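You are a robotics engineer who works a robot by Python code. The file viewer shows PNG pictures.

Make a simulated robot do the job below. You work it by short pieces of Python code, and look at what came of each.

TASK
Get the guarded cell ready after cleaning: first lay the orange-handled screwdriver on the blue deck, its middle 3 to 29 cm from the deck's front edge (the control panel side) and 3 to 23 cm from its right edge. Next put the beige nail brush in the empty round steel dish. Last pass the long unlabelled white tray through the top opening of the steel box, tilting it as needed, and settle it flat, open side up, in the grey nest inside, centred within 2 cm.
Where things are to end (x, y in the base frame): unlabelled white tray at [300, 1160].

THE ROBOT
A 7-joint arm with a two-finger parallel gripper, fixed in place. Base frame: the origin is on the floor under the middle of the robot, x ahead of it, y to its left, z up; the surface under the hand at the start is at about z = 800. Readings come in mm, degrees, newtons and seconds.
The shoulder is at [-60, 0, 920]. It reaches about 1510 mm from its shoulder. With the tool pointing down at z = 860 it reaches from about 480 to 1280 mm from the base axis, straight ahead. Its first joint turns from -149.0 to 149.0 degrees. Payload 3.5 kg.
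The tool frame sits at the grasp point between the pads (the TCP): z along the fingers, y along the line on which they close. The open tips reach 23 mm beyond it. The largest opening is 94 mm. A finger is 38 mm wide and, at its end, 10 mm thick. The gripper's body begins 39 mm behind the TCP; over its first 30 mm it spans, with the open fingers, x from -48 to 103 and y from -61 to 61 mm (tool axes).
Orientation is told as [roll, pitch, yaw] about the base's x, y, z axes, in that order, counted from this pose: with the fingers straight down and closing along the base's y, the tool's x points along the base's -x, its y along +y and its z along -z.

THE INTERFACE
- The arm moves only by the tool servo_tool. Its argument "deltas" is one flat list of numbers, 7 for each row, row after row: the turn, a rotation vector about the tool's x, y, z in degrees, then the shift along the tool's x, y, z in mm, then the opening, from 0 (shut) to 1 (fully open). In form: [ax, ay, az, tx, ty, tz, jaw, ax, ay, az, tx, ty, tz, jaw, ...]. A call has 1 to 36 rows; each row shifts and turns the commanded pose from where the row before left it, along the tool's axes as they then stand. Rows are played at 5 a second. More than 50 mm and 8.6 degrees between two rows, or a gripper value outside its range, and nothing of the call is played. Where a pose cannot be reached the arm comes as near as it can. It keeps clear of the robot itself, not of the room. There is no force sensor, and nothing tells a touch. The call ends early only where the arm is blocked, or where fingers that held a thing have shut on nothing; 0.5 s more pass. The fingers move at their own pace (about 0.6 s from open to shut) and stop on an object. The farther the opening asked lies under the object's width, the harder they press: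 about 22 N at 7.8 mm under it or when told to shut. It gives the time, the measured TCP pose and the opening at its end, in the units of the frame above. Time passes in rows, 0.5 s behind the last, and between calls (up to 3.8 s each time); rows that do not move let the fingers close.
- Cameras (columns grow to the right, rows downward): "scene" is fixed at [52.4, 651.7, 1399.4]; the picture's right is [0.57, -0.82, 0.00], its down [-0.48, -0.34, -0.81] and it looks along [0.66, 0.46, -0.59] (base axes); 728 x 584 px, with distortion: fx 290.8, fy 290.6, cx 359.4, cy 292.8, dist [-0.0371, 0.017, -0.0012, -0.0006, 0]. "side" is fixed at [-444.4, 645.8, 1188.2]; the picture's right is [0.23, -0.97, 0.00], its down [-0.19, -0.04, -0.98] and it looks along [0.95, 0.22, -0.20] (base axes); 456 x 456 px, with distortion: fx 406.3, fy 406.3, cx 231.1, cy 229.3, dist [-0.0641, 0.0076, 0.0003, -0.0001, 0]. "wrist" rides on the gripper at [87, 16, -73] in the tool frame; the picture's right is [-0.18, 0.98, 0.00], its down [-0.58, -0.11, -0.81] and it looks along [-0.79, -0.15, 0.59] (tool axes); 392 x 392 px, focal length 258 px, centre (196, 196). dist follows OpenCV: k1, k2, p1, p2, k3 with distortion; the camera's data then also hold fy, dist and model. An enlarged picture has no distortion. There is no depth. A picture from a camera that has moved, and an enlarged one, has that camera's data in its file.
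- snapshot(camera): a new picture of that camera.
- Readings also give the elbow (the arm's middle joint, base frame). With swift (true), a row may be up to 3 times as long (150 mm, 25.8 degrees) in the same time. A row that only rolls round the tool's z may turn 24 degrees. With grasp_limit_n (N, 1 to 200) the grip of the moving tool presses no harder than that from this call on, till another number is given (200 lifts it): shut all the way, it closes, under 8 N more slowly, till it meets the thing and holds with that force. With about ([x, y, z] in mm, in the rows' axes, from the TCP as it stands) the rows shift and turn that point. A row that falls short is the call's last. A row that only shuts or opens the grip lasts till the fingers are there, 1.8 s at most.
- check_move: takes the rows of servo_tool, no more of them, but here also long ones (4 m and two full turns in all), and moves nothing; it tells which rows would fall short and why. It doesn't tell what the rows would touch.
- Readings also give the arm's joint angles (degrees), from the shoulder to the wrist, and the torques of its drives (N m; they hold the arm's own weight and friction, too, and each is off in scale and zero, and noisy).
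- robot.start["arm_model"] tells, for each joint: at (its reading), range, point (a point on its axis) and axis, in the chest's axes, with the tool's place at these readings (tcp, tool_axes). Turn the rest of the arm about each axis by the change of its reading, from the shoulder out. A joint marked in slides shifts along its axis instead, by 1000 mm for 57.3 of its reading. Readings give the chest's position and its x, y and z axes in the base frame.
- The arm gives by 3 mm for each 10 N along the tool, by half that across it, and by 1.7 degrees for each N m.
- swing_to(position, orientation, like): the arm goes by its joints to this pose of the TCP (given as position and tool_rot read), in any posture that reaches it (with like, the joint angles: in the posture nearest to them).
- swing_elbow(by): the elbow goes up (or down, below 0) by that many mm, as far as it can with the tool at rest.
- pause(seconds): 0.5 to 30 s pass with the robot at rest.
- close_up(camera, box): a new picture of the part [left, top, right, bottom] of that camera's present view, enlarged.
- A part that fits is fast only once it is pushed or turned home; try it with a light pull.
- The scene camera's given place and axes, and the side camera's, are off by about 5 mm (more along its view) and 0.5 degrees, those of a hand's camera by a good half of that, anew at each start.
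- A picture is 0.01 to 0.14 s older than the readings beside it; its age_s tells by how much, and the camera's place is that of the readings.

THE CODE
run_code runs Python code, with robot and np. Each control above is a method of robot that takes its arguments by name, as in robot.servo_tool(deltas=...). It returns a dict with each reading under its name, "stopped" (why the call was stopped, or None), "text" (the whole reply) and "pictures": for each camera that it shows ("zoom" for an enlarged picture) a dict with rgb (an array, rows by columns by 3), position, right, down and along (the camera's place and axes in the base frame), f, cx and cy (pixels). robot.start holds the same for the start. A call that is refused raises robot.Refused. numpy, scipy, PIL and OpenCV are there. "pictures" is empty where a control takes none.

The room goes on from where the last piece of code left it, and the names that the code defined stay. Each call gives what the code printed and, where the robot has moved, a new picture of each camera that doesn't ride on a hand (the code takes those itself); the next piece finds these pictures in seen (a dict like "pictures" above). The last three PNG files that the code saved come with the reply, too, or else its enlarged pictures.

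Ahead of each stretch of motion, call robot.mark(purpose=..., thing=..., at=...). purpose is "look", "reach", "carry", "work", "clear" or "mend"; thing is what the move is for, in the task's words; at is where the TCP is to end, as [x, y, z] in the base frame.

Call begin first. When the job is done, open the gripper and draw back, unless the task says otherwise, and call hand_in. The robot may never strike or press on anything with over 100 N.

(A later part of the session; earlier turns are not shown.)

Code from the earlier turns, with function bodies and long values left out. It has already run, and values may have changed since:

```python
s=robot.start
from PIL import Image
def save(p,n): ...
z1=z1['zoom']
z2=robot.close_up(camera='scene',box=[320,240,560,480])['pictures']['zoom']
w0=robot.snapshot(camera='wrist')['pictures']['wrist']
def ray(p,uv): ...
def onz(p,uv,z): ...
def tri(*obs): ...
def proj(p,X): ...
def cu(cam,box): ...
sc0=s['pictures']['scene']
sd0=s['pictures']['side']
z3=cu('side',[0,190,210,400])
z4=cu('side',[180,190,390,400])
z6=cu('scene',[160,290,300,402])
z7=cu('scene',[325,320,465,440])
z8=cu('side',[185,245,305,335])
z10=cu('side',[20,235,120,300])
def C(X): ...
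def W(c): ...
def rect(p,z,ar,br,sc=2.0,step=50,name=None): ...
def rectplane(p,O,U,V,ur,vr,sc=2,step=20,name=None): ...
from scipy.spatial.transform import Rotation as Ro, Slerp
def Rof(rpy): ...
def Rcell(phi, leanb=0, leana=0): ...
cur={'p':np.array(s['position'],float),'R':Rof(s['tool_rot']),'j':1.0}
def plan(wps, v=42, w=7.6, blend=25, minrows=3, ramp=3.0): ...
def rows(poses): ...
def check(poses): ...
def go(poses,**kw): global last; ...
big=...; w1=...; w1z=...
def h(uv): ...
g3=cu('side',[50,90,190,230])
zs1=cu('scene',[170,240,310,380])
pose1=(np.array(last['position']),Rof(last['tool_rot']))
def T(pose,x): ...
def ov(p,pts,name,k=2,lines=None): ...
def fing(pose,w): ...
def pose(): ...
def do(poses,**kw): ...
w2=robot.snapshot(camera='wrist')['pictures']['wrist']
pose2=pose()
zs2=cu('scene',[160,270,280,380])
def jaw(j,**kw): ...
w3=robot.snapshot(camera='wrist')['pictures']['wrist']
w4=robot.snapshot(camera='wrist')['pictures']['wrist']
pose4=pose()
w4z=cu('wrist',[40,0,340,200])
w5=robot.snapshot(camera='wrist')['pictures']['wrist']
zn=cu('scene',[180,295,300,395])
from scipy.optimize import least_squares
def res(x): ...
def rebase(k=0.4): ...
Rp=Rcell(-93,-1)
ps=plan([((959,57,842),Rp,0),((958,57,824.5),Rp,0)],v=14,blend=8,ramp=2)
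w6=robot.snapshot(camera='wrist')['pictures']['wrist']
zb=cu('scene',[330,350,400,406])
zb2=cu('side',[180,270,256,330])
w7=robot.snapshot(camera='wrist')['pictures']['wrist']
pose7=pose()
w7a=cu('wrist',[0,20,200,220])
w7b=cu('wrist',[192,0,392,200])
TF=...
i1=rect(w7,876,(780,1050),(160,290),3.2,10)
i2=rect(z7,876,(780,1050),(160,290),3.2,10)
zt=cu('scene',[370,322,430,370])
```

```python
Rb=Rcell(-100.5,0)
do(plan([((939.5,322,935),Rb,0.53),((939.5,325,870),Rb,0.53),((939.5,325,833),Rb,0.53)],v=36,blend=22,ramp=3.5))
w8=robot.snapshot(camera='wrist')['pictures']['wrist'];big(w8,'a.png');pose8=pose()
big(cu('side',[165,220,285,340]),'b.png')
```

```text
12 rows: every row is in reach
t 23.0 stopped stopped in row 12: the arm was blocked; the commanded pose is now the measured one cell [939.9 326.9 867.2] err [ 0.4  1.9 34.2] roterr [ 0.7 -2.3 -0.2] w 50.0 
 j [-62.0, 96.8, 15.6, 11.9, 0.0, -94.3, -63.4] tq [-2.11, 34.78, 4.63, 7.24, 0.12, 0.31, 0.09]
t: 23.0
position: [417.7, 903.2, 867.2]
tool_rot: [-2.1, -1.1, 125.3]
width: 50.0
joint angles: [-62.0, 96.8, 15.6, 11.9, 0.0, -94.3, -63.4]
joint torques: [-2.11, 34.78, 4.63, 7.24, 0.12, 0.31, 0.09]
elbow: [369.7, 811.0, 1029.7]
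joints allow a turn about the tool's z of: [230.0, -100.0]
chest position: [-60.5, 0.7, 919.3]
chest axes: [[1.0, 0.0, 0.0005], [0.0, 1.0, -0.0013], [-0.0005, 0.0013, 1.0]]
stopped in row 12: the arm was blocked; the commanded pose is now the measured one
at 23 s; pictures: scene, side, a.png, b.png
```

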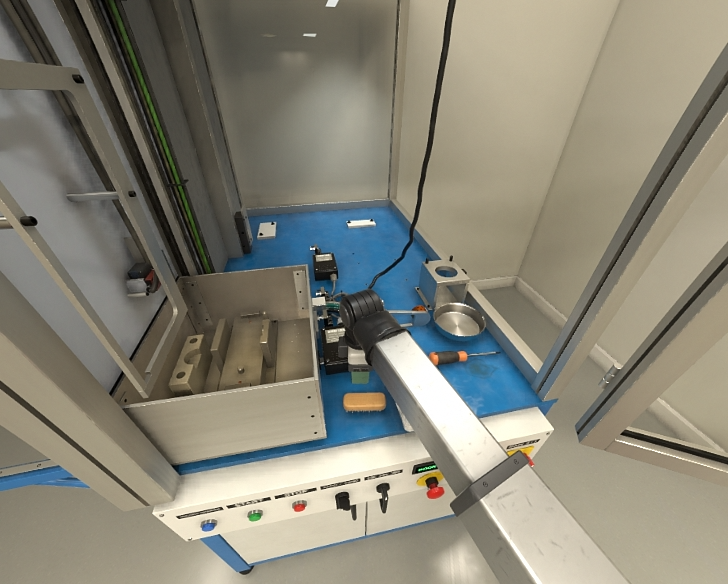

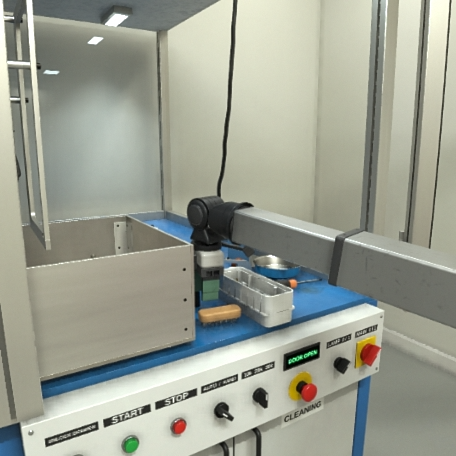

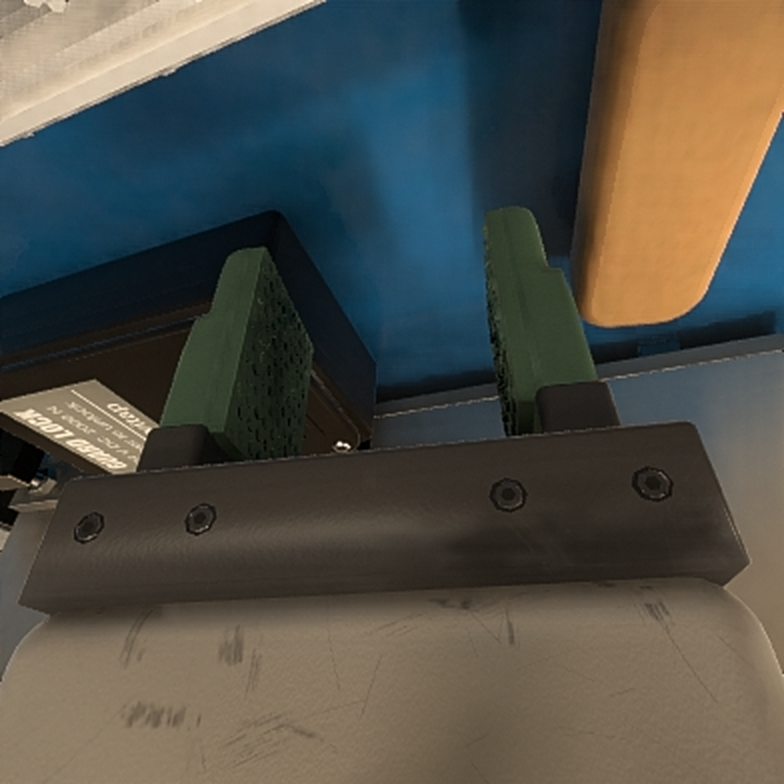

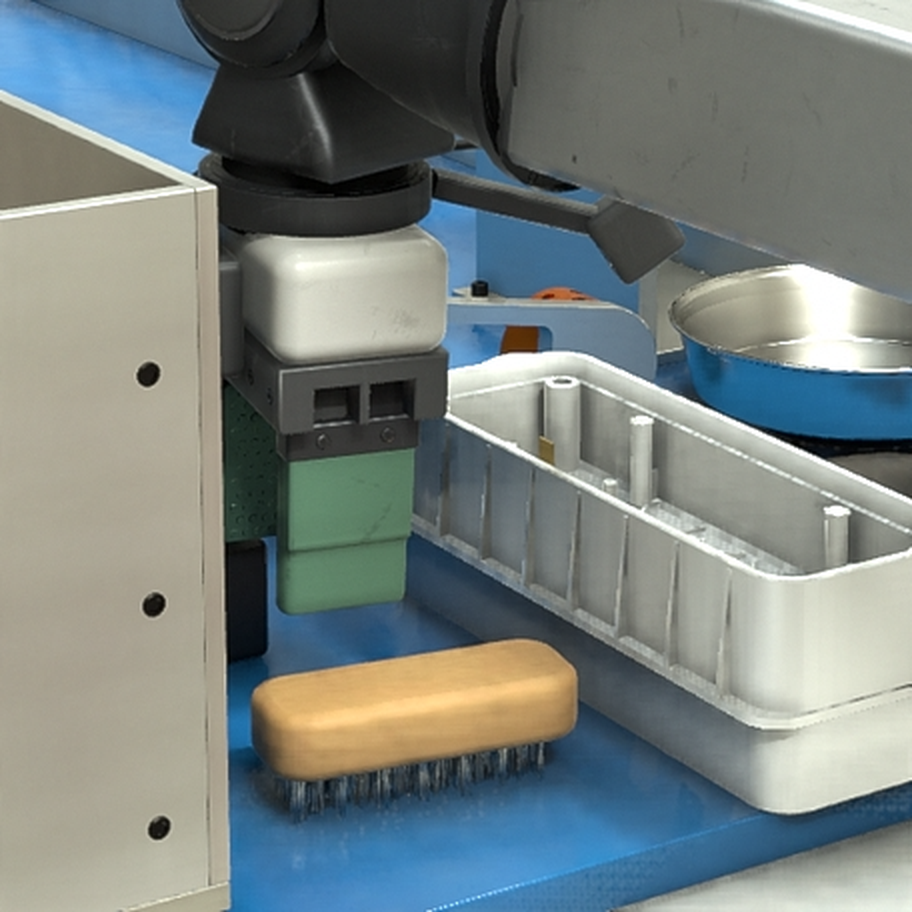

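```python
cur['p'],cur['R']=pose()
print('lock bottom corner',[C(onz(w8,h((274,210)),800)),C(onz(z7,(191,236),800)),C(onz(z7,(35,262),800))], tri((w8,h((274,210))),(zb,(304,203))))
print('lock far bottom corner',C(onz(w8,h((376,362)),800)))
for z in (838,842,845): print('lock top',z,C(onz(zb,(303,100),z)),C(onz(zb,(0,146),z)))
print('far finger corners',C(T(pose8,[(19,-35,23),(-19,-35,23),(19,-25,23),(-19,-25,23)])))
zb3=cu('scene',[325,350,455,445]);save(zb3,'a.png')
i1=rect(w8,831,(830,1020),(240,420),3,10);i2=rect(zb3,831,(830,1020),(240,420),3,10)
Image.fromarray(np.hstack([np.array(i1),np.array(i2)])).save('b.png')
z8b=cu('side',[185,245,305,335])
Image.fromarray(np.hstack([z8['rgb'],z8b['rgb']])).save('c.png')
```

```text
lock bottom corner [array([981.5, 322.4, 800. ]), array([984.3, 320.9, 800. ]), array([983.4, 405.5, 800. ])] (array([450.1, 928.9, 802.3]), [0.6, 0.6])
lock far bottom corner [980.8 404.7 800. ]
lock top 838 [983.8 321.4 838. ] [983.9 395.4 838. ]
lock top 842 [980.4 322.1 842. ] [980.5 395.6 842. ]
lock top 845 [977.9 322.6 845. ] [977.9 395.7 845. ]
far finger corners [[971.6 302.  845.1]
 [978.7 339.4 845.9]
 [961.8 303.9 844.8]
 [968.8 341.2 845.5]]
at 23 s; pictures: a.png, b.png, c.png
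```

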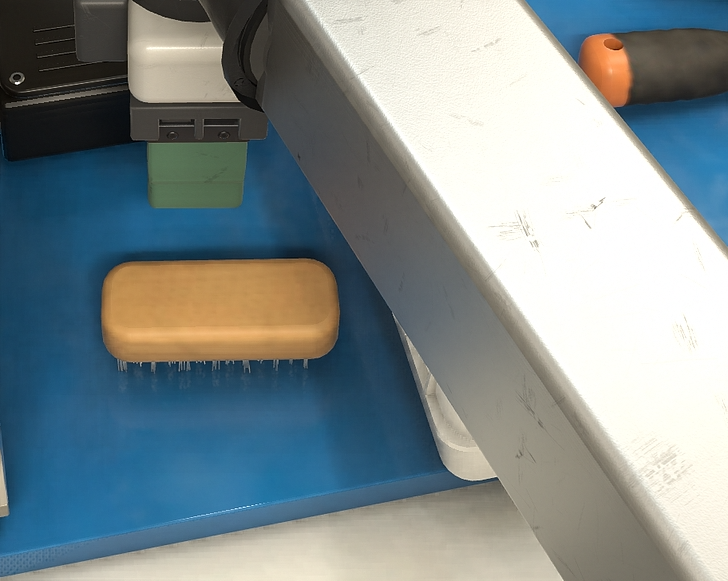

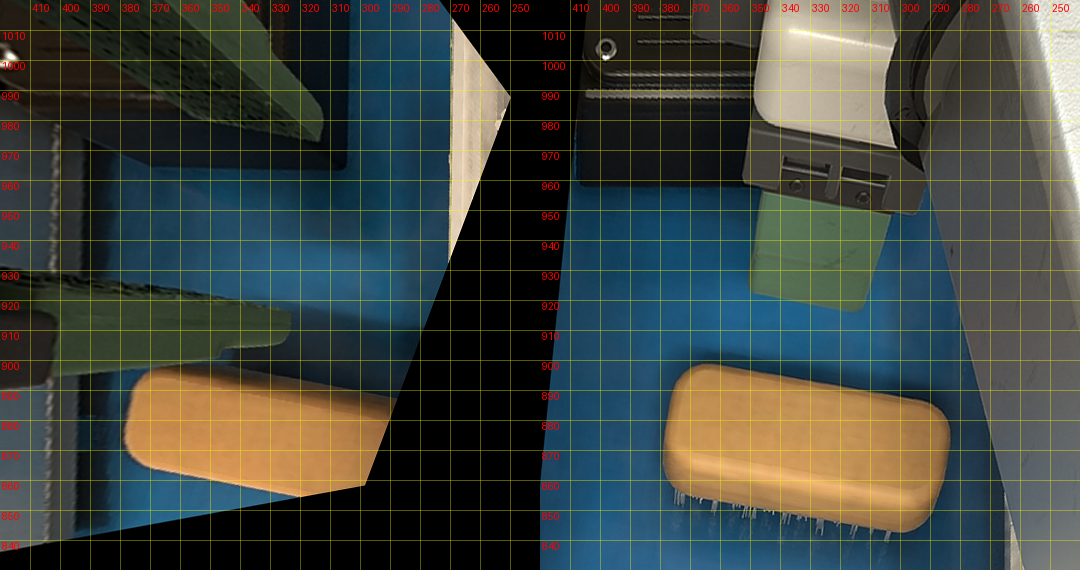

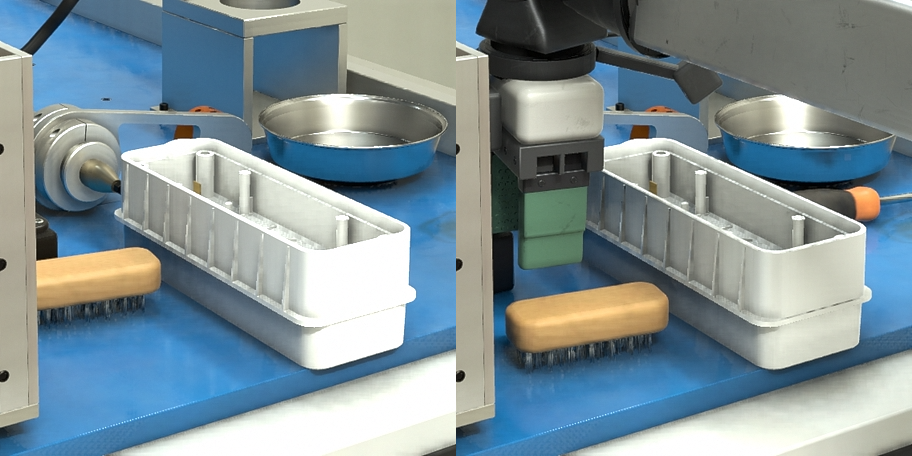

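```python
robot.mark(purpose='mend',thing='beige nail brush',at=W([876,331,833]).tolist())
do(plan([((925,328,877),Rb,0.56),((876,331,875),Rb,0.68),((876,331,833),Rb,0.68)],v=17,blend=9,ramp=2.5))
w9=robot.snapshot(camera='wrist')['pictures']['wrist'];big(w9,'a.png');pose9=pose()
big(cu('side',[165,230,285,350]),'b.png')
```

```text
9 rows: every row is in reach
t 25.3 stopped None cell [876.5 330.1 837. ] err [ 0.5 -0.9  4. ] roterr [-0.1  0.6 -0.2] w 63.2 
 j [-63.2, 95.4, 14.0, 10.4, 0.1, -95.9, -62.2] tq [-2.38, 36.8, 2.24, 5.17, -0.01, 0.21, 0.13]
at 25 s; pictures: scene, side, a.png, b.png
```

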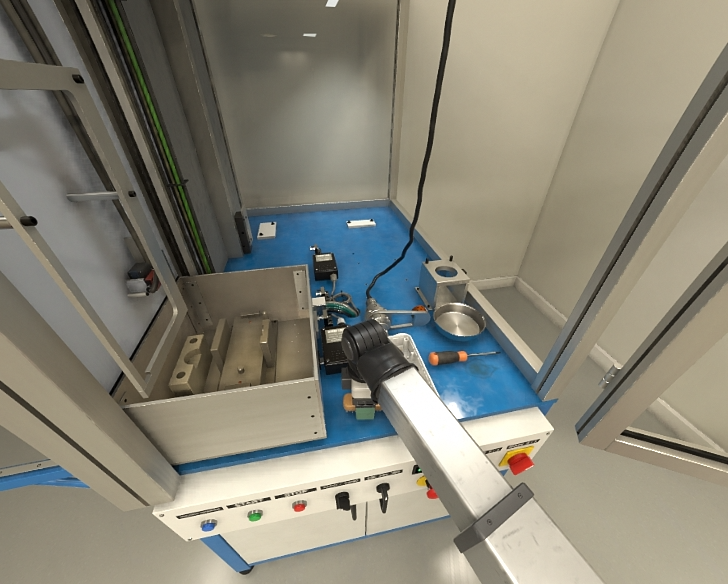

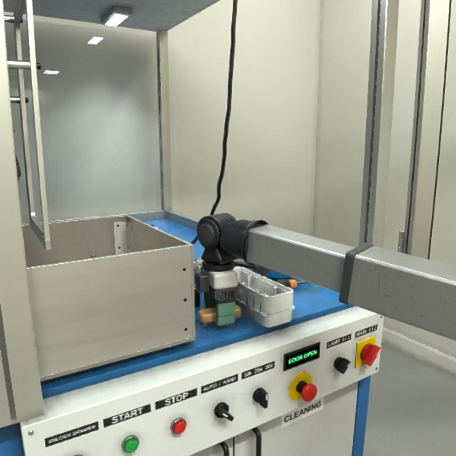

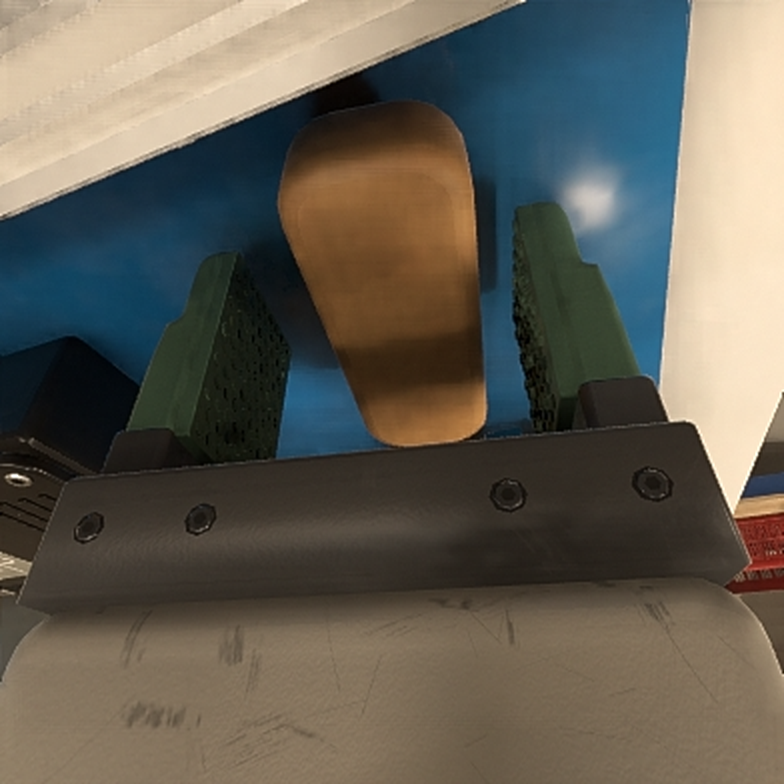

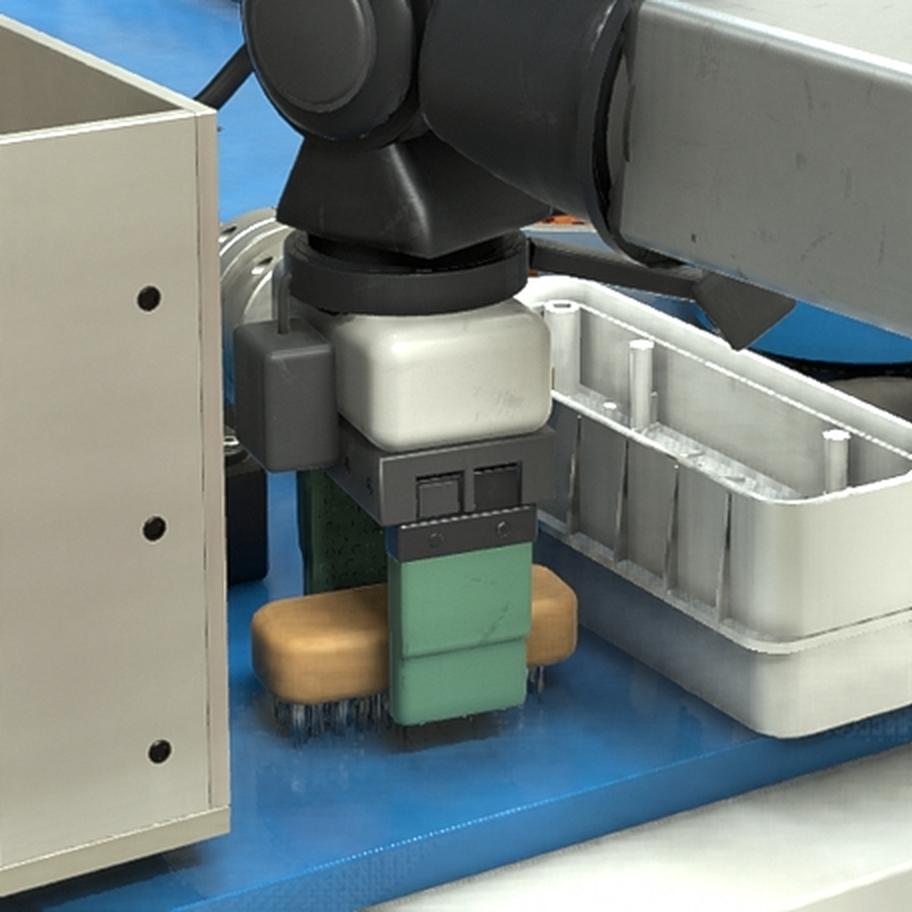

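```python
cur['p']=pose()[0]
jaw(0.0);pose10=pose()
zds=cu('side',[240,238,316,296]);zdc=cu('scene',[420,290,510,360])
def circ(c,r): t=np.linspace(0,2*np.pi,60);return W(np.stack([c[0]+r*np.cos(t),c[1]+r*np.sin(t),np.full(60,c[2])],1))
L=[circ((1076,3.5,840),75),circ((1076,3.5,812),62)]
ov(zds,None,'a.png',1.6,L);ov(zdc,None,'b.png',1,L)
ov(w0,None,'c0.png',2,L);ov(w5,None,'c1.png',2,L)
Image.fromarray(np.hstack([np.array(Image.open('c0.png'))[:500,300:700],np.array(Image.open('c1.png'))[:500,:400]])).save('c.png')
import os;os.remove('c0.png');os.remove('c1.png')
```

```text
t 26.4 stopped None cell [876.4 331.1 835.5] err [-0.1  1.  -1.5] roterr [-0.3  0.3 -0.1] w 35.5 
 j [-63.3, 95.3, 14.0, 10.4, 0.0, -95.9, -62.1] tq [-2.31, 37.32, 2.64, 5.31, 0.02, 0.16, 0.2]
at 26 s; pictures: scene, side, a.png, b.png, c.png
```

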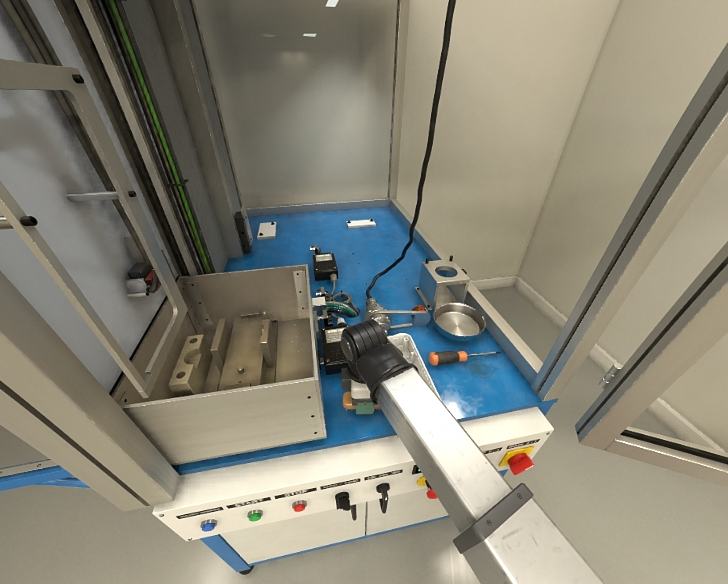

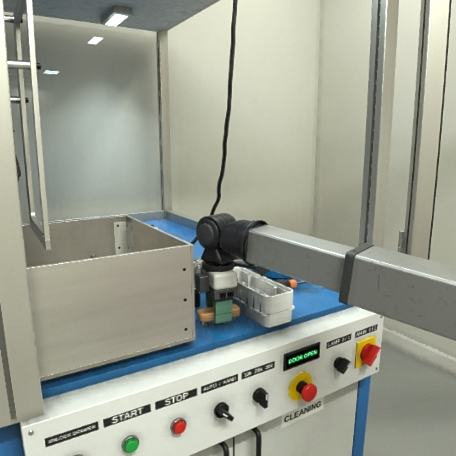

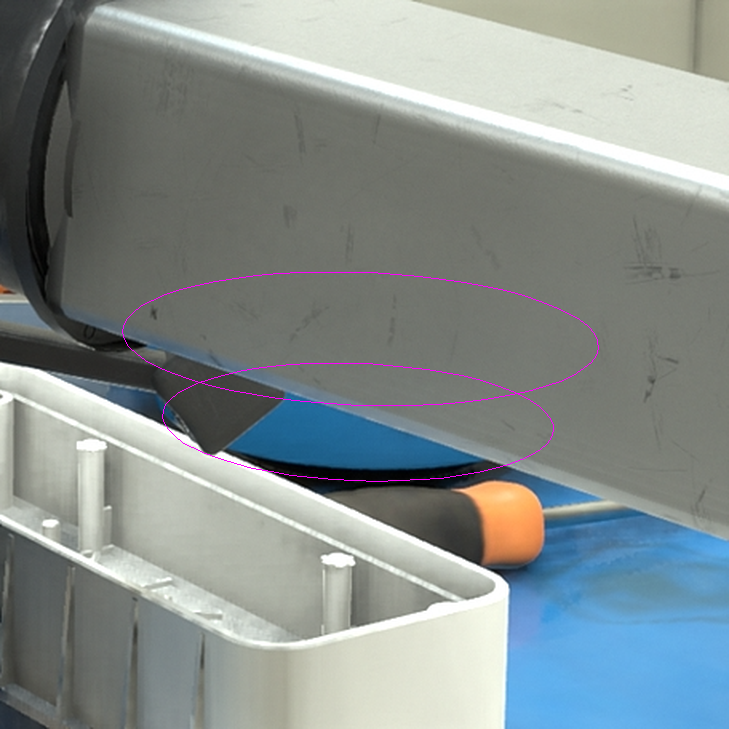

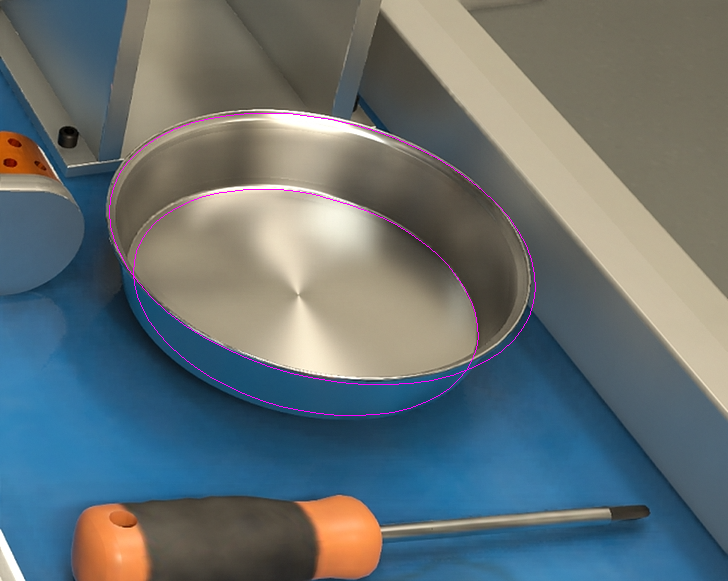

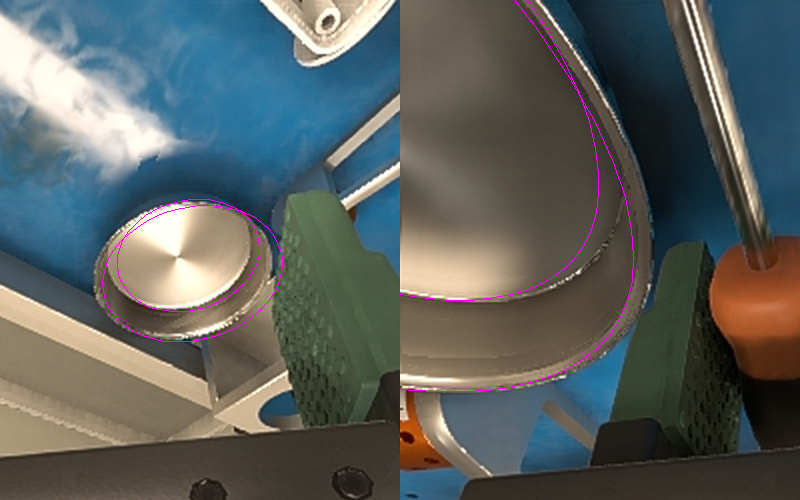

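```python
robot.mark(purpose='carry',thing='beige nail brush',at=W([1072,2,850]).tolist())
Rd=Rcell(-158,0)
do(plan([((876,331,940),Rb,0),((965,190,948),Rcell(-128,0),0),((1070,4,935),Rd,0),((1071,3,890),Rd,0)],v=40,blend=25,ramp=3.5))
w11=robot.snapshot(camera='wrist')['pictures']['wrist'];pose11=pose()
ov(w11,None,'a.png',2,[circ((1072,2,841),75),circ((1072,2,813),63)])
big(cu('side',[225,205,335,315]),'b.png')
```

```text
17 rows: every row is in reach
t 30.1 stopped None cell [1070.6    2.8  890.2] err [-0.4 -0.2  0.2] roterr [0.  0.2 0.4] w 35.5 
 j [-43.8, 97.4, 18.3, 15.1, 0.1, -97.5, -24.6] tq [-2.82, 42.49, 4.27, 6.71, 0.01, 0.27, 0.11]
at 30 s; pictures: scene, side, a.png, b.png
```

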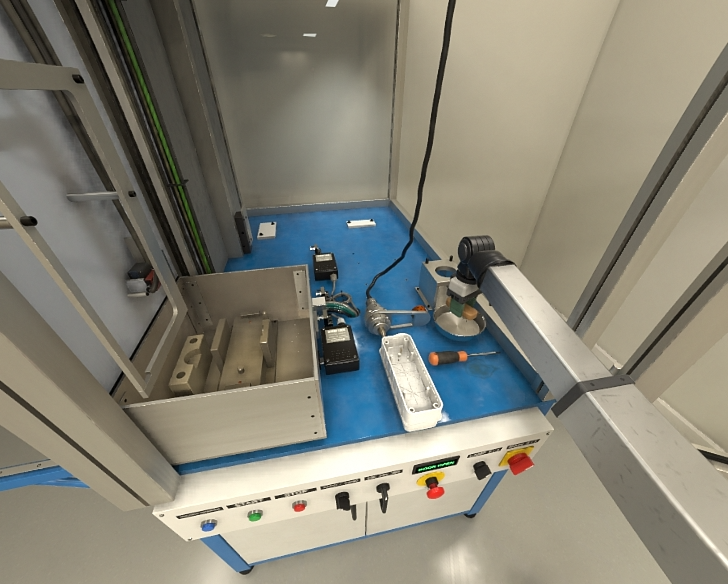

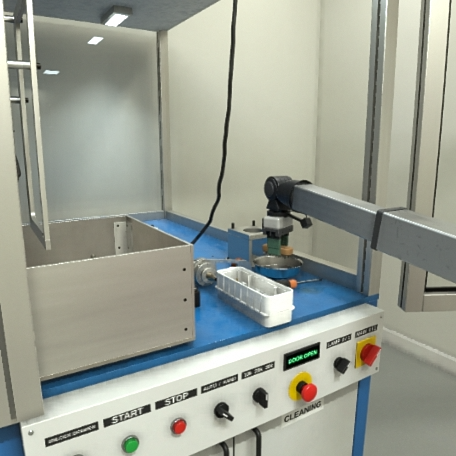

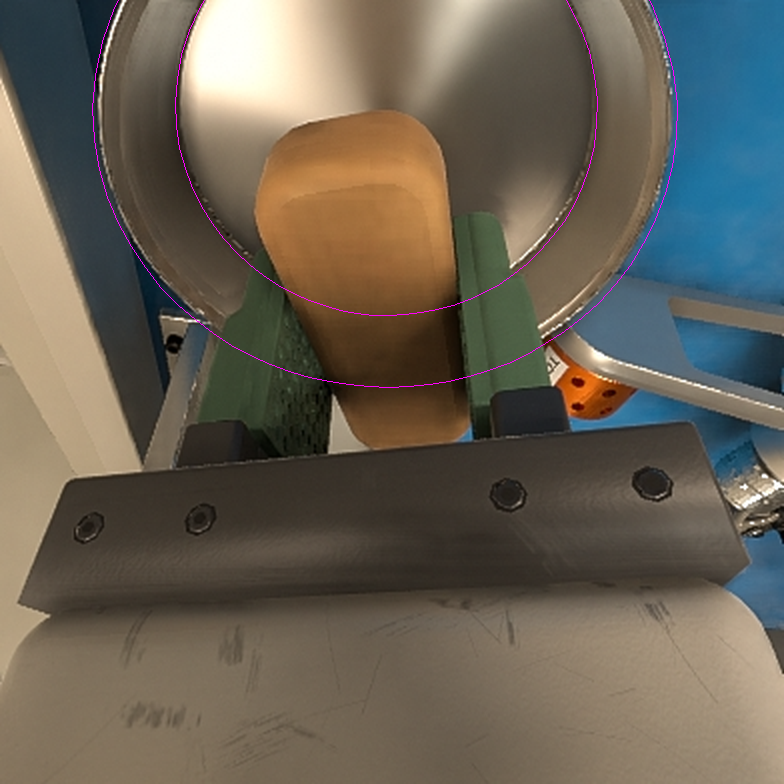

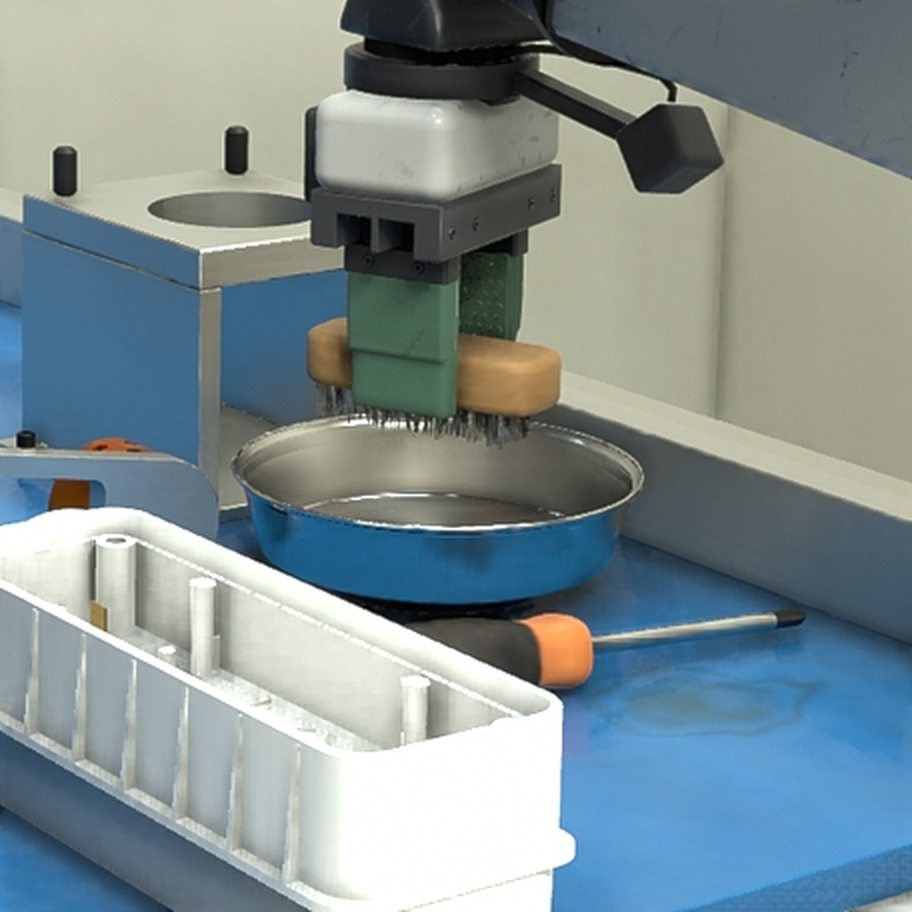

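```python
do(plan([((1072,2.5,849.5),Rd,0)],v=12,ramp=2.5))
robot.mark(purpose='clear',thing='beige nail brush',at=W([1070,4,920]).tolist())
jaw(0.6)
w12=robot.snapshot(camera='wrist')['pictures']['wrist'];pose12=pose();big(w12,'a.png')
zt2=cu('side',[205,255,305,335]);big(zt2,'b.png')
zt3=cu('scene',[385,385,457,440]);save(zt3,'c.png')
```

```text
6 rows: every row is in reach
t 31.7 stopped None cell [1073.5    3.3  850.5] err [1.5 0.8 1. ] roterr [-0.1 -0.3 -0. ] w 35.5 
 j [-43.9, 95.3, 18.1, 15.0, -0.1, -95.0, -24.1] tq [-2.54, 41.84, 2.1, 4.83, 0.07, 0.25, 0.15]
t 32.2 stopped None cell [1074.2    2.9  849.6] err [ 1.1 -0.2 -0.6] roterr [-0.2 -0.1 -0. ] w 56.3 
 j [-43.9, 95.3, 18.1, 15.0, -0.1, -95.0, -24.1] tq [-2.39, 42.05, 2.18, 4.91, 0.04, 0.3, 0.12]
at 32 s; pictures: scene, side, a.png, b.png, c.png
```

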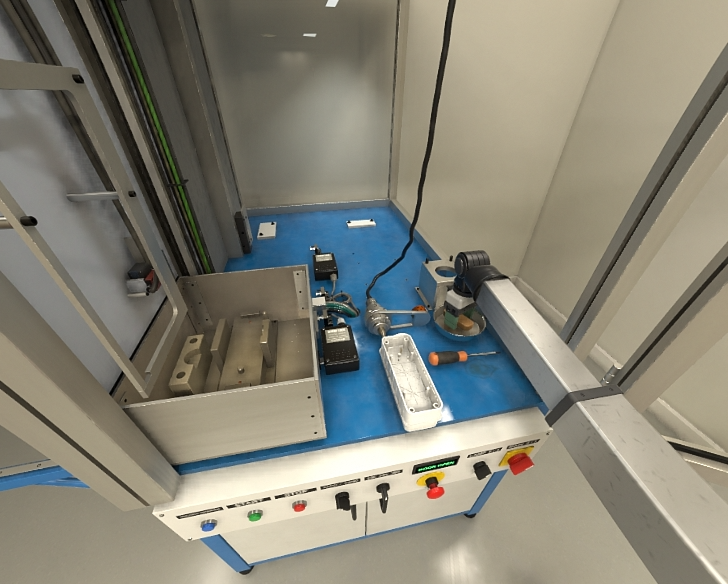

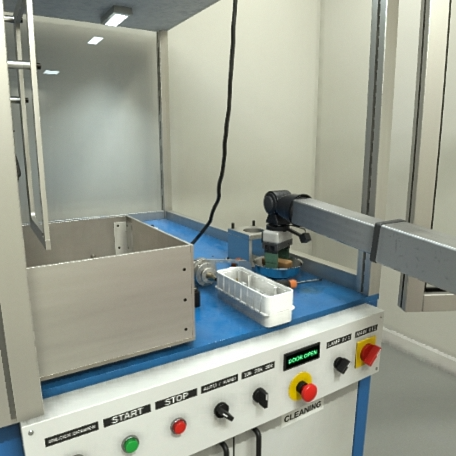

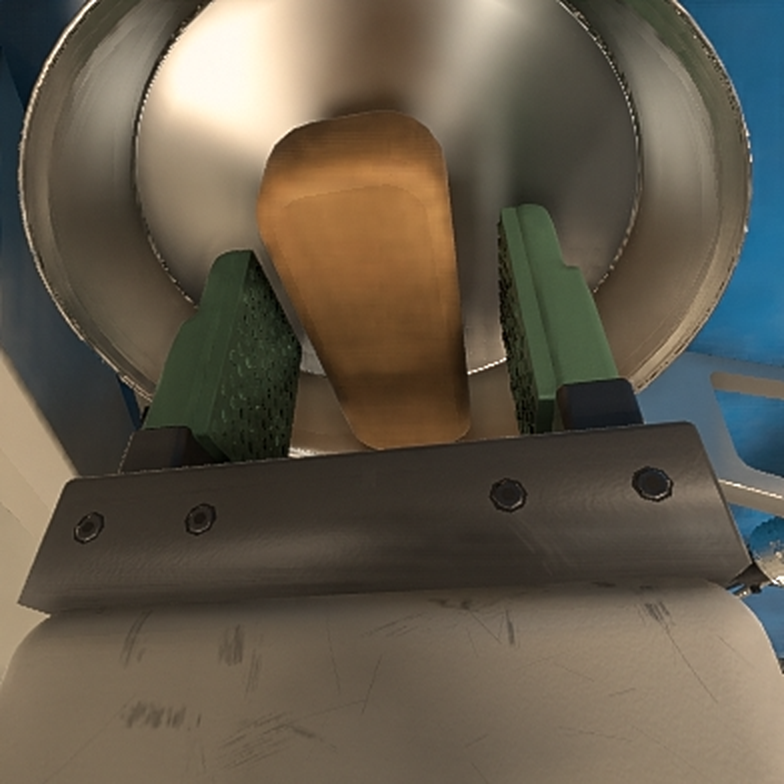

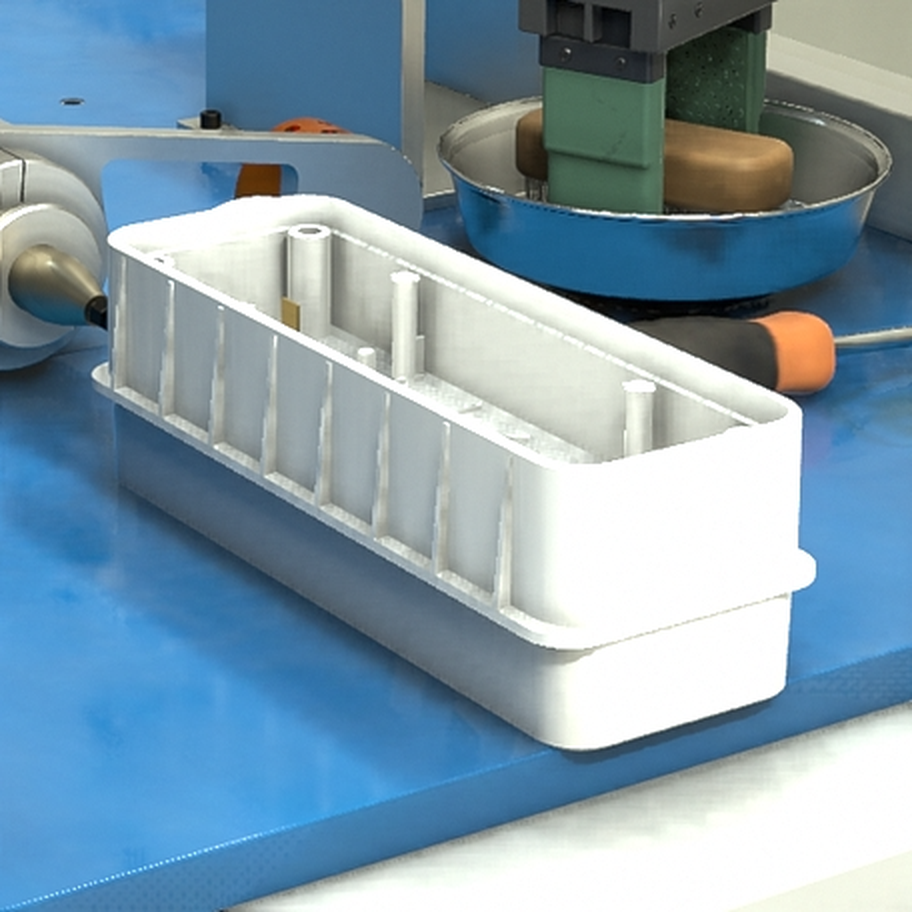

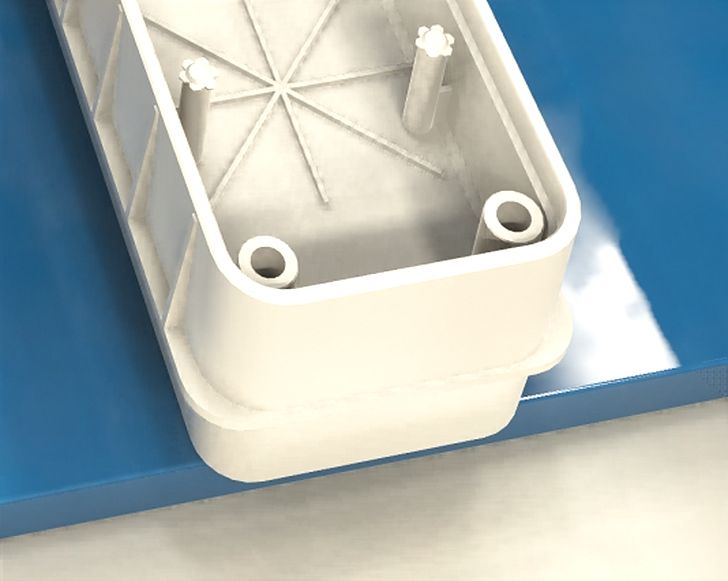

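```python
robot.mark(purpose='reach',thing='unlabelled white tray',at=W([908,221,879]).tolist())
Rt=Rcell(180,0)
do(plan([((1073,3,920),Rd,0.6),((935,195,940),Rt,1),((908,221,920),Rt,1)],v=40,blend=22,ramp=3.5))
w13=robot.snapshot(camera='wrist')['pictures']['wrist'];pose13=pose();big(w13,'a.png')
w13z=cu('wrist',[70,0,320,230]);big(w13z,'b.png')
s13=cu('side',[195,215,315,335]);big(s13,'c.png')
c13=cu('scene',[360,310,480,440])
```

```text
13 rows: every row is in reach
t 35.2 stopped None cell [907.5 220.7 920. ] err [-0.5 -0.3 -0. ] roterr [0.2 0.2 0.2] w 93.6 
 j [-56.5, 100.2, 14.0, 11.2, 0.3, -100.3, 10.3] tq [-1.88, 36.9, 6.36, 8.13, 0.12, 0.09, 0.18]
at 35 s; pictures: scene, side, a.png, b.png, c.png
```

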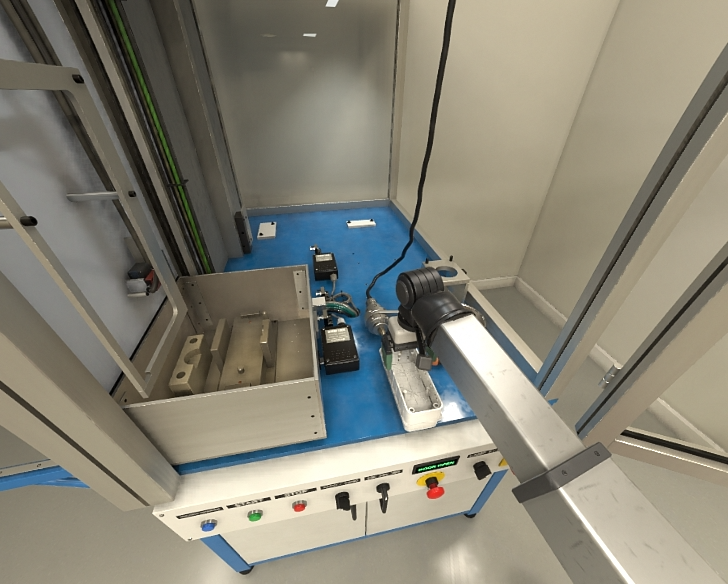

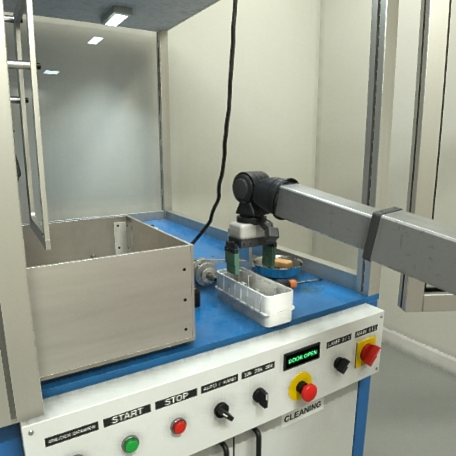

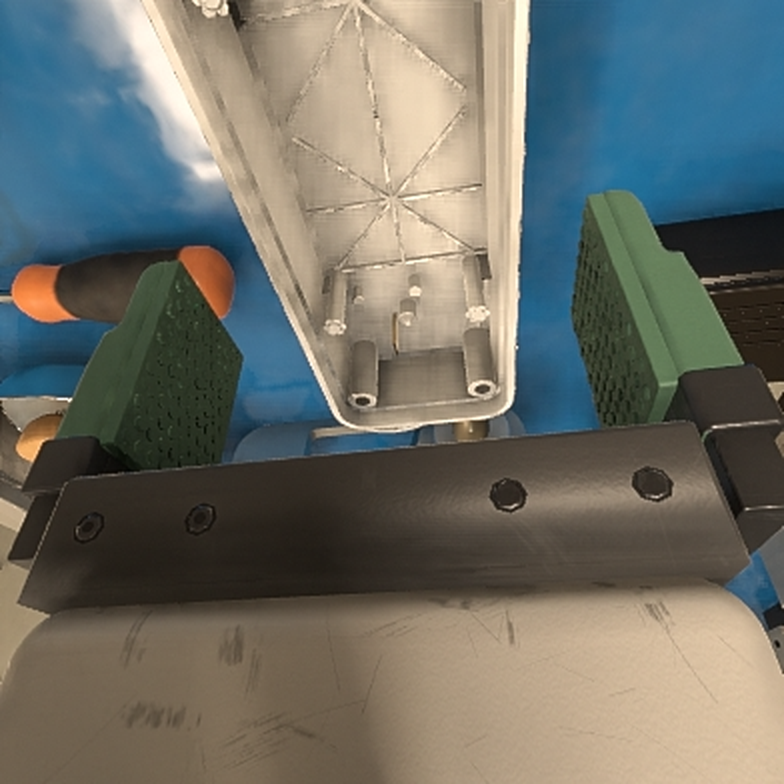

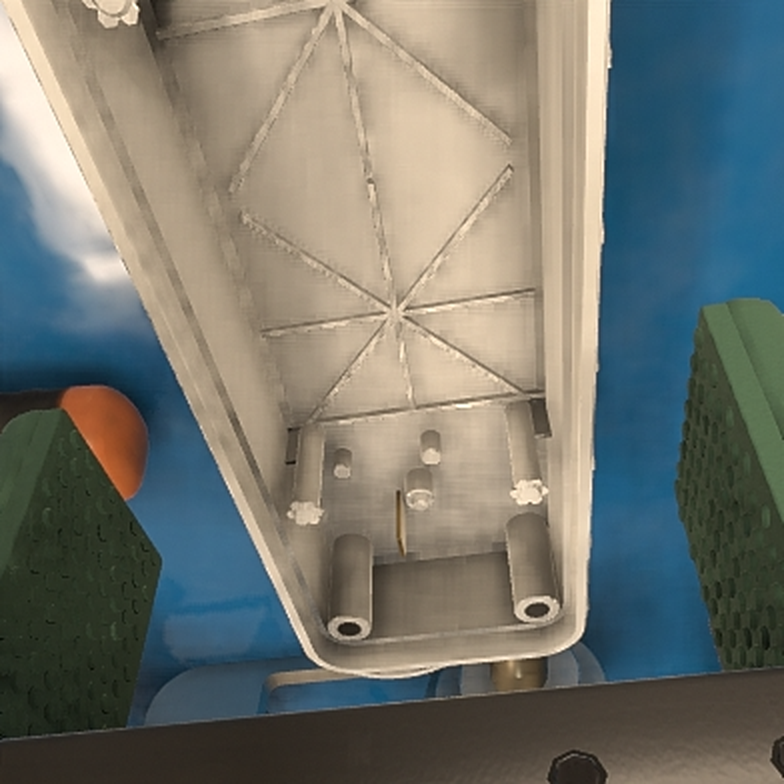

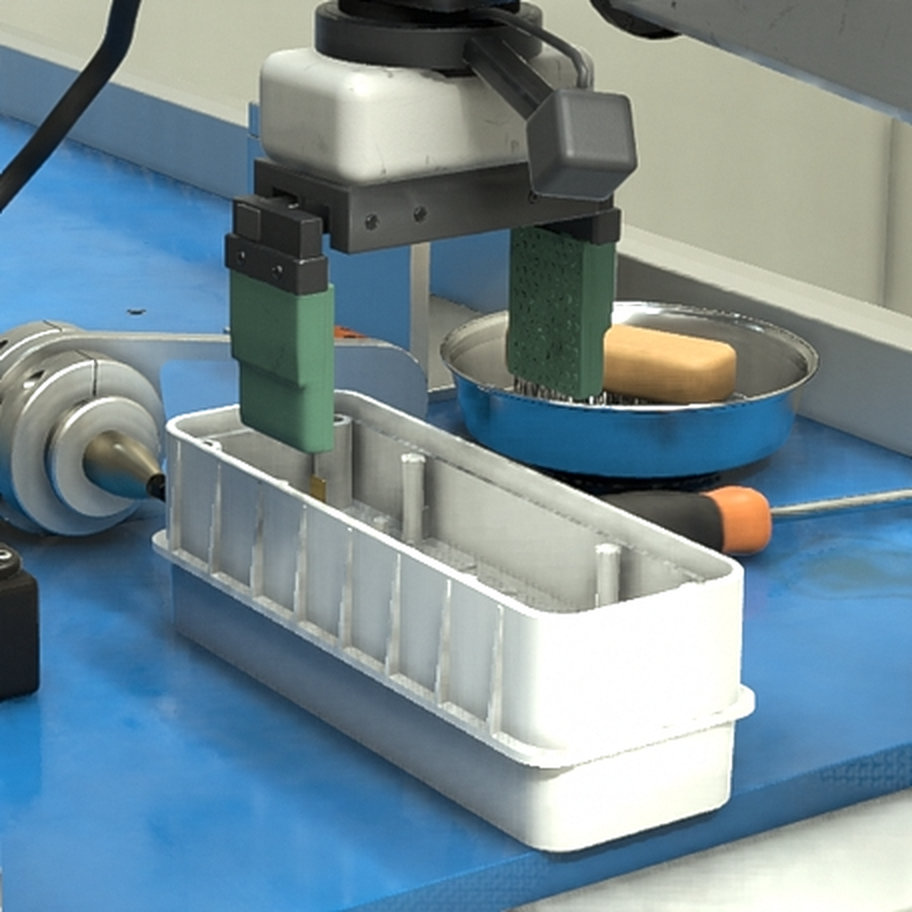

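```python
pose0=(np.array(s['position'],float),Rof(s['tool_rot']))
Rm=pose1[1].T@np.stack([w1['right'],w1['down'],w1['along']],1);pm=(w1['position']-pose1[0])@pose1[1]
for w_,ps in [(w0,pose0),(w1,pose1),(w2,pose2),(w4,pose4),(w7,pose7),(w13,pose13)]:
    M=ps[1].T@np.stack([w_['right'],w_['down'],w_['along']],1)
    print(((w_['position']-ps[0])@ps[1]).round(1),np.degrees(Ro.from_matrix(M@Rm.T).as_rotvec()).round(2))
OBS={
'dot far':[(z6,(471.5,163.5)),(zn,(425,155.5)),(w1z,h((131,323))),(w2,h((45,173))),(w4z,h((160,134)))],
'dot near':[(z6,(418.5,473.5)),(zn,(365.5,503)),(w1z,h((688.5,177))),(w4z,h((711,3)))],
'pin top':[(zn,(367,416)),(w1z,h((605,227))),(w2,h((699,62))),(w4z,h((632,47)))],
'tall pin':[(zn,(510,96)),(w1z,h((117,254))),(w4z,h((146,28))),(z10,(336,165))],
'block hole':[(z6,(110,439)),(w1z,h((636,497))),(w2,h((628,371))),(w4z,h((628,332)))],
'Lup near in':[(zn,(236,314)),(w1z,h((527,428))),(w3,h((547,327))),(w4z,h((544,246)))],
'Lup near out':[(zn,(194,320)),(w1z,h((531,452))),(w4z,h((546,277)))],
'Lup far in':[(zn,(287,135)),(w1z,h((243,483))),(w4z,h((267,294)))],
'Rup near out':[(zn,(522,270)),(w1z,h((450,95)))],'Rup near in':[(zn,(483,274)),(w1z,h((463,155)))],
'Rup far in':[(zn,(497,142)),(w1z,h((188,235)))],'Rup notch near':[(zn,(498,233)),(w1z,h((378,165)))],'Rup notch far':[(zn,(504,171)),(w1z,h((246,202)))],
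'wall screw':[(zn,(174.5,142.5)),(w1z,h((212.5,555.5)))],'wall screw2':[(zn,(135,47)),(w1z,h((196,647.5)))],
'base screw':[(zn,(571,151)),(w1,h((121,90)))],
'post BR':[(zt,(436,206)),(w7a,h((584,488))),(w13z,h((349,628))),(zt2,h((310,232)))],
'post BL':[(zt,(198,241)),(w7a,h((667,628))),(w13z,h((537,609)))],
'post FL':[(zt3,(268,261)),(w7b,h((731,546)))],
'pin BR':[(zt,(513,371)),(w7b,h((29,517))),(w13z,h((305,513))),(zt2,h((405,274)))],
'pin BL':[(zt,(260,402)),(w7b,h((79,672))),(w13z,h((529,492)))],
'pin FR':[(zt3,(435,40)),(w7b,h((547,394))),(w13z,h((110,2))),(zt2,h((639,384)))],
'pin FL':[(zt3,(198,73)),(w7b,h((512,586)))],
'star F':[(zt3,(281,88)),(w7b,h((431,431))),(w13z,h((336,3)))],
'star B':[(z7,(408,249)),(w7b,h((176,492))),(w13z,h((396,312)))],
'hole1':[(z1,(556.5,376)),(zb2,h((54,89)))],'hole2':[(z1,(564.5,421.5)),(zb2,h((62,454)))],'hole3':[(z1,(571.5,462)),(zb2,h((70,806)))],
'panel screw':[(z2,(624,467)),(z4,(433.5,272))],'lock screw':[(z7,(171,173)),(w7,h((410,412))),(w9,h((17,479))),(zb2,h((183,315)))],
'box BR':[(z1,(553,60)),(z3,(281,55))],'lid corner':[(z1,(167,379)),(z10,(143,147))],
'bracket bolt':[(zdc,(68,131)),(zt2,h((211,113)))],
}
HOBS=[(zs1,pose1,(-19,56.5,23),(360,304)),(zs1,pose1,(19,56.5,23),(446,298)),(g3,pose1,(-19,56.5,23),h((313,836))),(g3,pose1,(19,56.5,23),h((437,828))),(g3,pose1,(-19,-47,23),h((261,789))),
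(zs2,pose2,(-19,35,23),(361,405)),(zs2,pose2,(19,35,23),(453,400)),(zb3,pose8,(-19,34.5,23),(149,208)),(zb3,pose8,(19,34.5,23),(242,208)),
(s13,pose13,(-19,56.5,23),h((241,422))),(s13,pose13,(19,56.5,23),h((312,452))),(s13,pose13,(19,-47,23),h((580,401))),(s13,pose13,(-19,-47,23),h((508,372)))]
def kind(p):
    if np.allclose(p['position'],sc0['position']):return 'scene'
    if np.allclose(p['position'],sd0['position']):return 'side'
    return 'w%d_%d_%d'%tuple(np.round(p['position']))
def BA(OBS,HOBS):
    names=list(OBS);wk=sorted({kind(p) for o in OBS.values() for p,_ in o}-{'scene','side'})
    X0=np.array([tri(*OBS[n])[0] for n in names]);nw=len(wk)
    def adj(p,x):
        k=kind(p);M=np.stack([p['right'],p['down'],p['along']],1);pos=np.array(p['position'],float)
        if k in('scene','side'):
            d=x[:6] if k=='scene' else x[6:12]
            M=Ro.from_rotvec(np.radians(d[3:])).as_matrix()@M;pos=pos+d[:3]
        else:
            d=x[12:18];Rtool=M@Rm.T;tcp=pos-Rtool@pm
            if k in wk:
                e=x[18+6*wk.index(k):24+6*wk.index(k)];tcp=tcp+e[:3];Rtool=Ro.from_rotvec(np.radians(e[3:])).as_matrix()@Rtool
            pos=tcp+Rtool@(pm+d[:3]);M=Rtool@Ro.from_rotvec(np.radians(d[3:])).as_matrix()@Rm
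        q=dict(p);q.update(position=pos,right=M[:,0],down=M[:,1],along=M[:,2]);return q
    def res(x):
        X=x[18+6*nw:].reshape(-1,3);r=[];cache={}
        def A(p):
            if id(p) not in cache: cache[id(p)]=adj(p,x)
            return cache[id(p)]
        for n,Xn in zip(names,X):
            for p,uv in OBS[n]:
                q=A(p);dist=(Xn-q['position'])@q['along'];sg=np.hypot(0.7,(1.2 if 'up' in n else 0.3)*q['f']/dist)
                r+=list((proj(q,Xn)[0]-uv)/sg)
        for p,ps,xt,uv in HOBS:
            q=A(p);Xn=T(ps,xt);dist=(Xn-q['position'])@q['along'];r+=list((proj(q,Xn)[0]-uv)/(1.2*q['f']/dist))
        d=x[12:18];M=Ro.from_rotvec(np.radians(d[3:])).as_matrix()@Rm
        q=dict(position=pm+d[:3],right=M[:,0],down=M[:,1],along=M[:,2],f=257.7,cx=196,cy=196)
        for xt,uv in [((19,47,23),(590,190)),((19,-47,23),(179,259)),((-19,47,23),(572,316)),((-19,-47,23),(245,357))]:
            r+=list((proj(q,xt)[0]-h(uv))/1.5)
        r+=list(x[:12]/np.array([5,5,5,.5,.5,.5]*2))+list(x[12:18]/np.array([2.5]*3+[.3]*3))+list(x[18:18+6*nw]/np.array(([.6]*3+[.2]*3)*nw))
        return np.array(r)
    f=least_squares(res,np.r_[np.zeros(18+6*nw),X0.ravel()],loss='soft_l1',max_nfev=30)
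    x=f.x;print('rms',np.sqrt(np.mean(f.fun**2)).round(2),'max',np.abs(f.fun).max().round(1));print(x[:18].reshape(3,6).round(2))
    return (lambda p:adj(p,x)),{n:C(X) for n,X in zip(names,x[18+6*nw:].reshape(-1,3))}
ADJ,PT=BA(OBS,HOBS)
for k,v in PT.items():print(k,v)
```

```text
[ 88.4  15.9 -72.5] [-0.01 -0.14 -0.15]
[ 85.9  17.2 -73.5] [-0. -0. -0.]
[ 85.7  16.  -75. ] [-0.03 -0.   -0.14]
[ 85.9  16.2 -71.7] [ 0.02  0.11 -0.16]
[ 84.8  16.4 -75.2] [-0.12 -0.1  -0.18]
[ 86.5  17.7 -74.1] [ 0.08 -0.05 -0.17]
rms 5.79 max 96.5
[[-2.38 -3.8   2.28  0.41  0.27 -0.49]
 [ 5.75  2.37  0.44 -0.03  0.49 -0.26]
 [ 3.19  0.38 -2.17 -0.21 -0.19 -0.14]]
dot far [1136.6  590.   879.3]
dot near [938.6 593.5 877.9]
pin top [967.  592.9 894.2]
tall pin [1097.2  537.8  938.9]
block hole [964.4 713.7 900. ]
Lup near in [1002.   638.5  924. ]
Lup near out [1002.   653.1  923.7]
Lup far in [1107.5  635.4  925. ]
Rup near out [1004.2  531.3  923.1]
Rup near in [1004.1  545.8  923.9]
Rup far in [1081.6  544.4  926.2]
Rup notch near [1025.7  541.4  924.9]
Rup notch far [1062.5  540.6  925.8]
wall screw [1158.7  703.1  889.6]
wall screw2 [1158.2  702.5  946.4]
base screw [1175.1  531.5  837.5]
post BR [1001.1  192.5  863.9]
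post BL [1002.3  245.4  863.7]
post FL [807.  247.4 864.5]
pin BR [953.6 192.6 863.8]
pin BL [956.5 245.5 863.5]
pin FR [849.9 193.7 863.9]
pin FL [852.4 246.7 863.8]
star F [864.1 220.6 834.5]
star B [923.7 220.2 834.1]
hole1 [812.9 443.2 960. ]
hole2 [813.2 443.5 899.9]
hole3 [812.8 443.9 840.2]
panel screw [740.4 -61.2 767.7]
lock screw [987.7 329.4 846.2]
box BR [1192.6  418.6 1004.9]
lid corner [ 809.1  671.5 1032. ]
bracket bolt [1140.8   71.4  846.6]
at 35 s; pictures: none, as the robot has not moved
```

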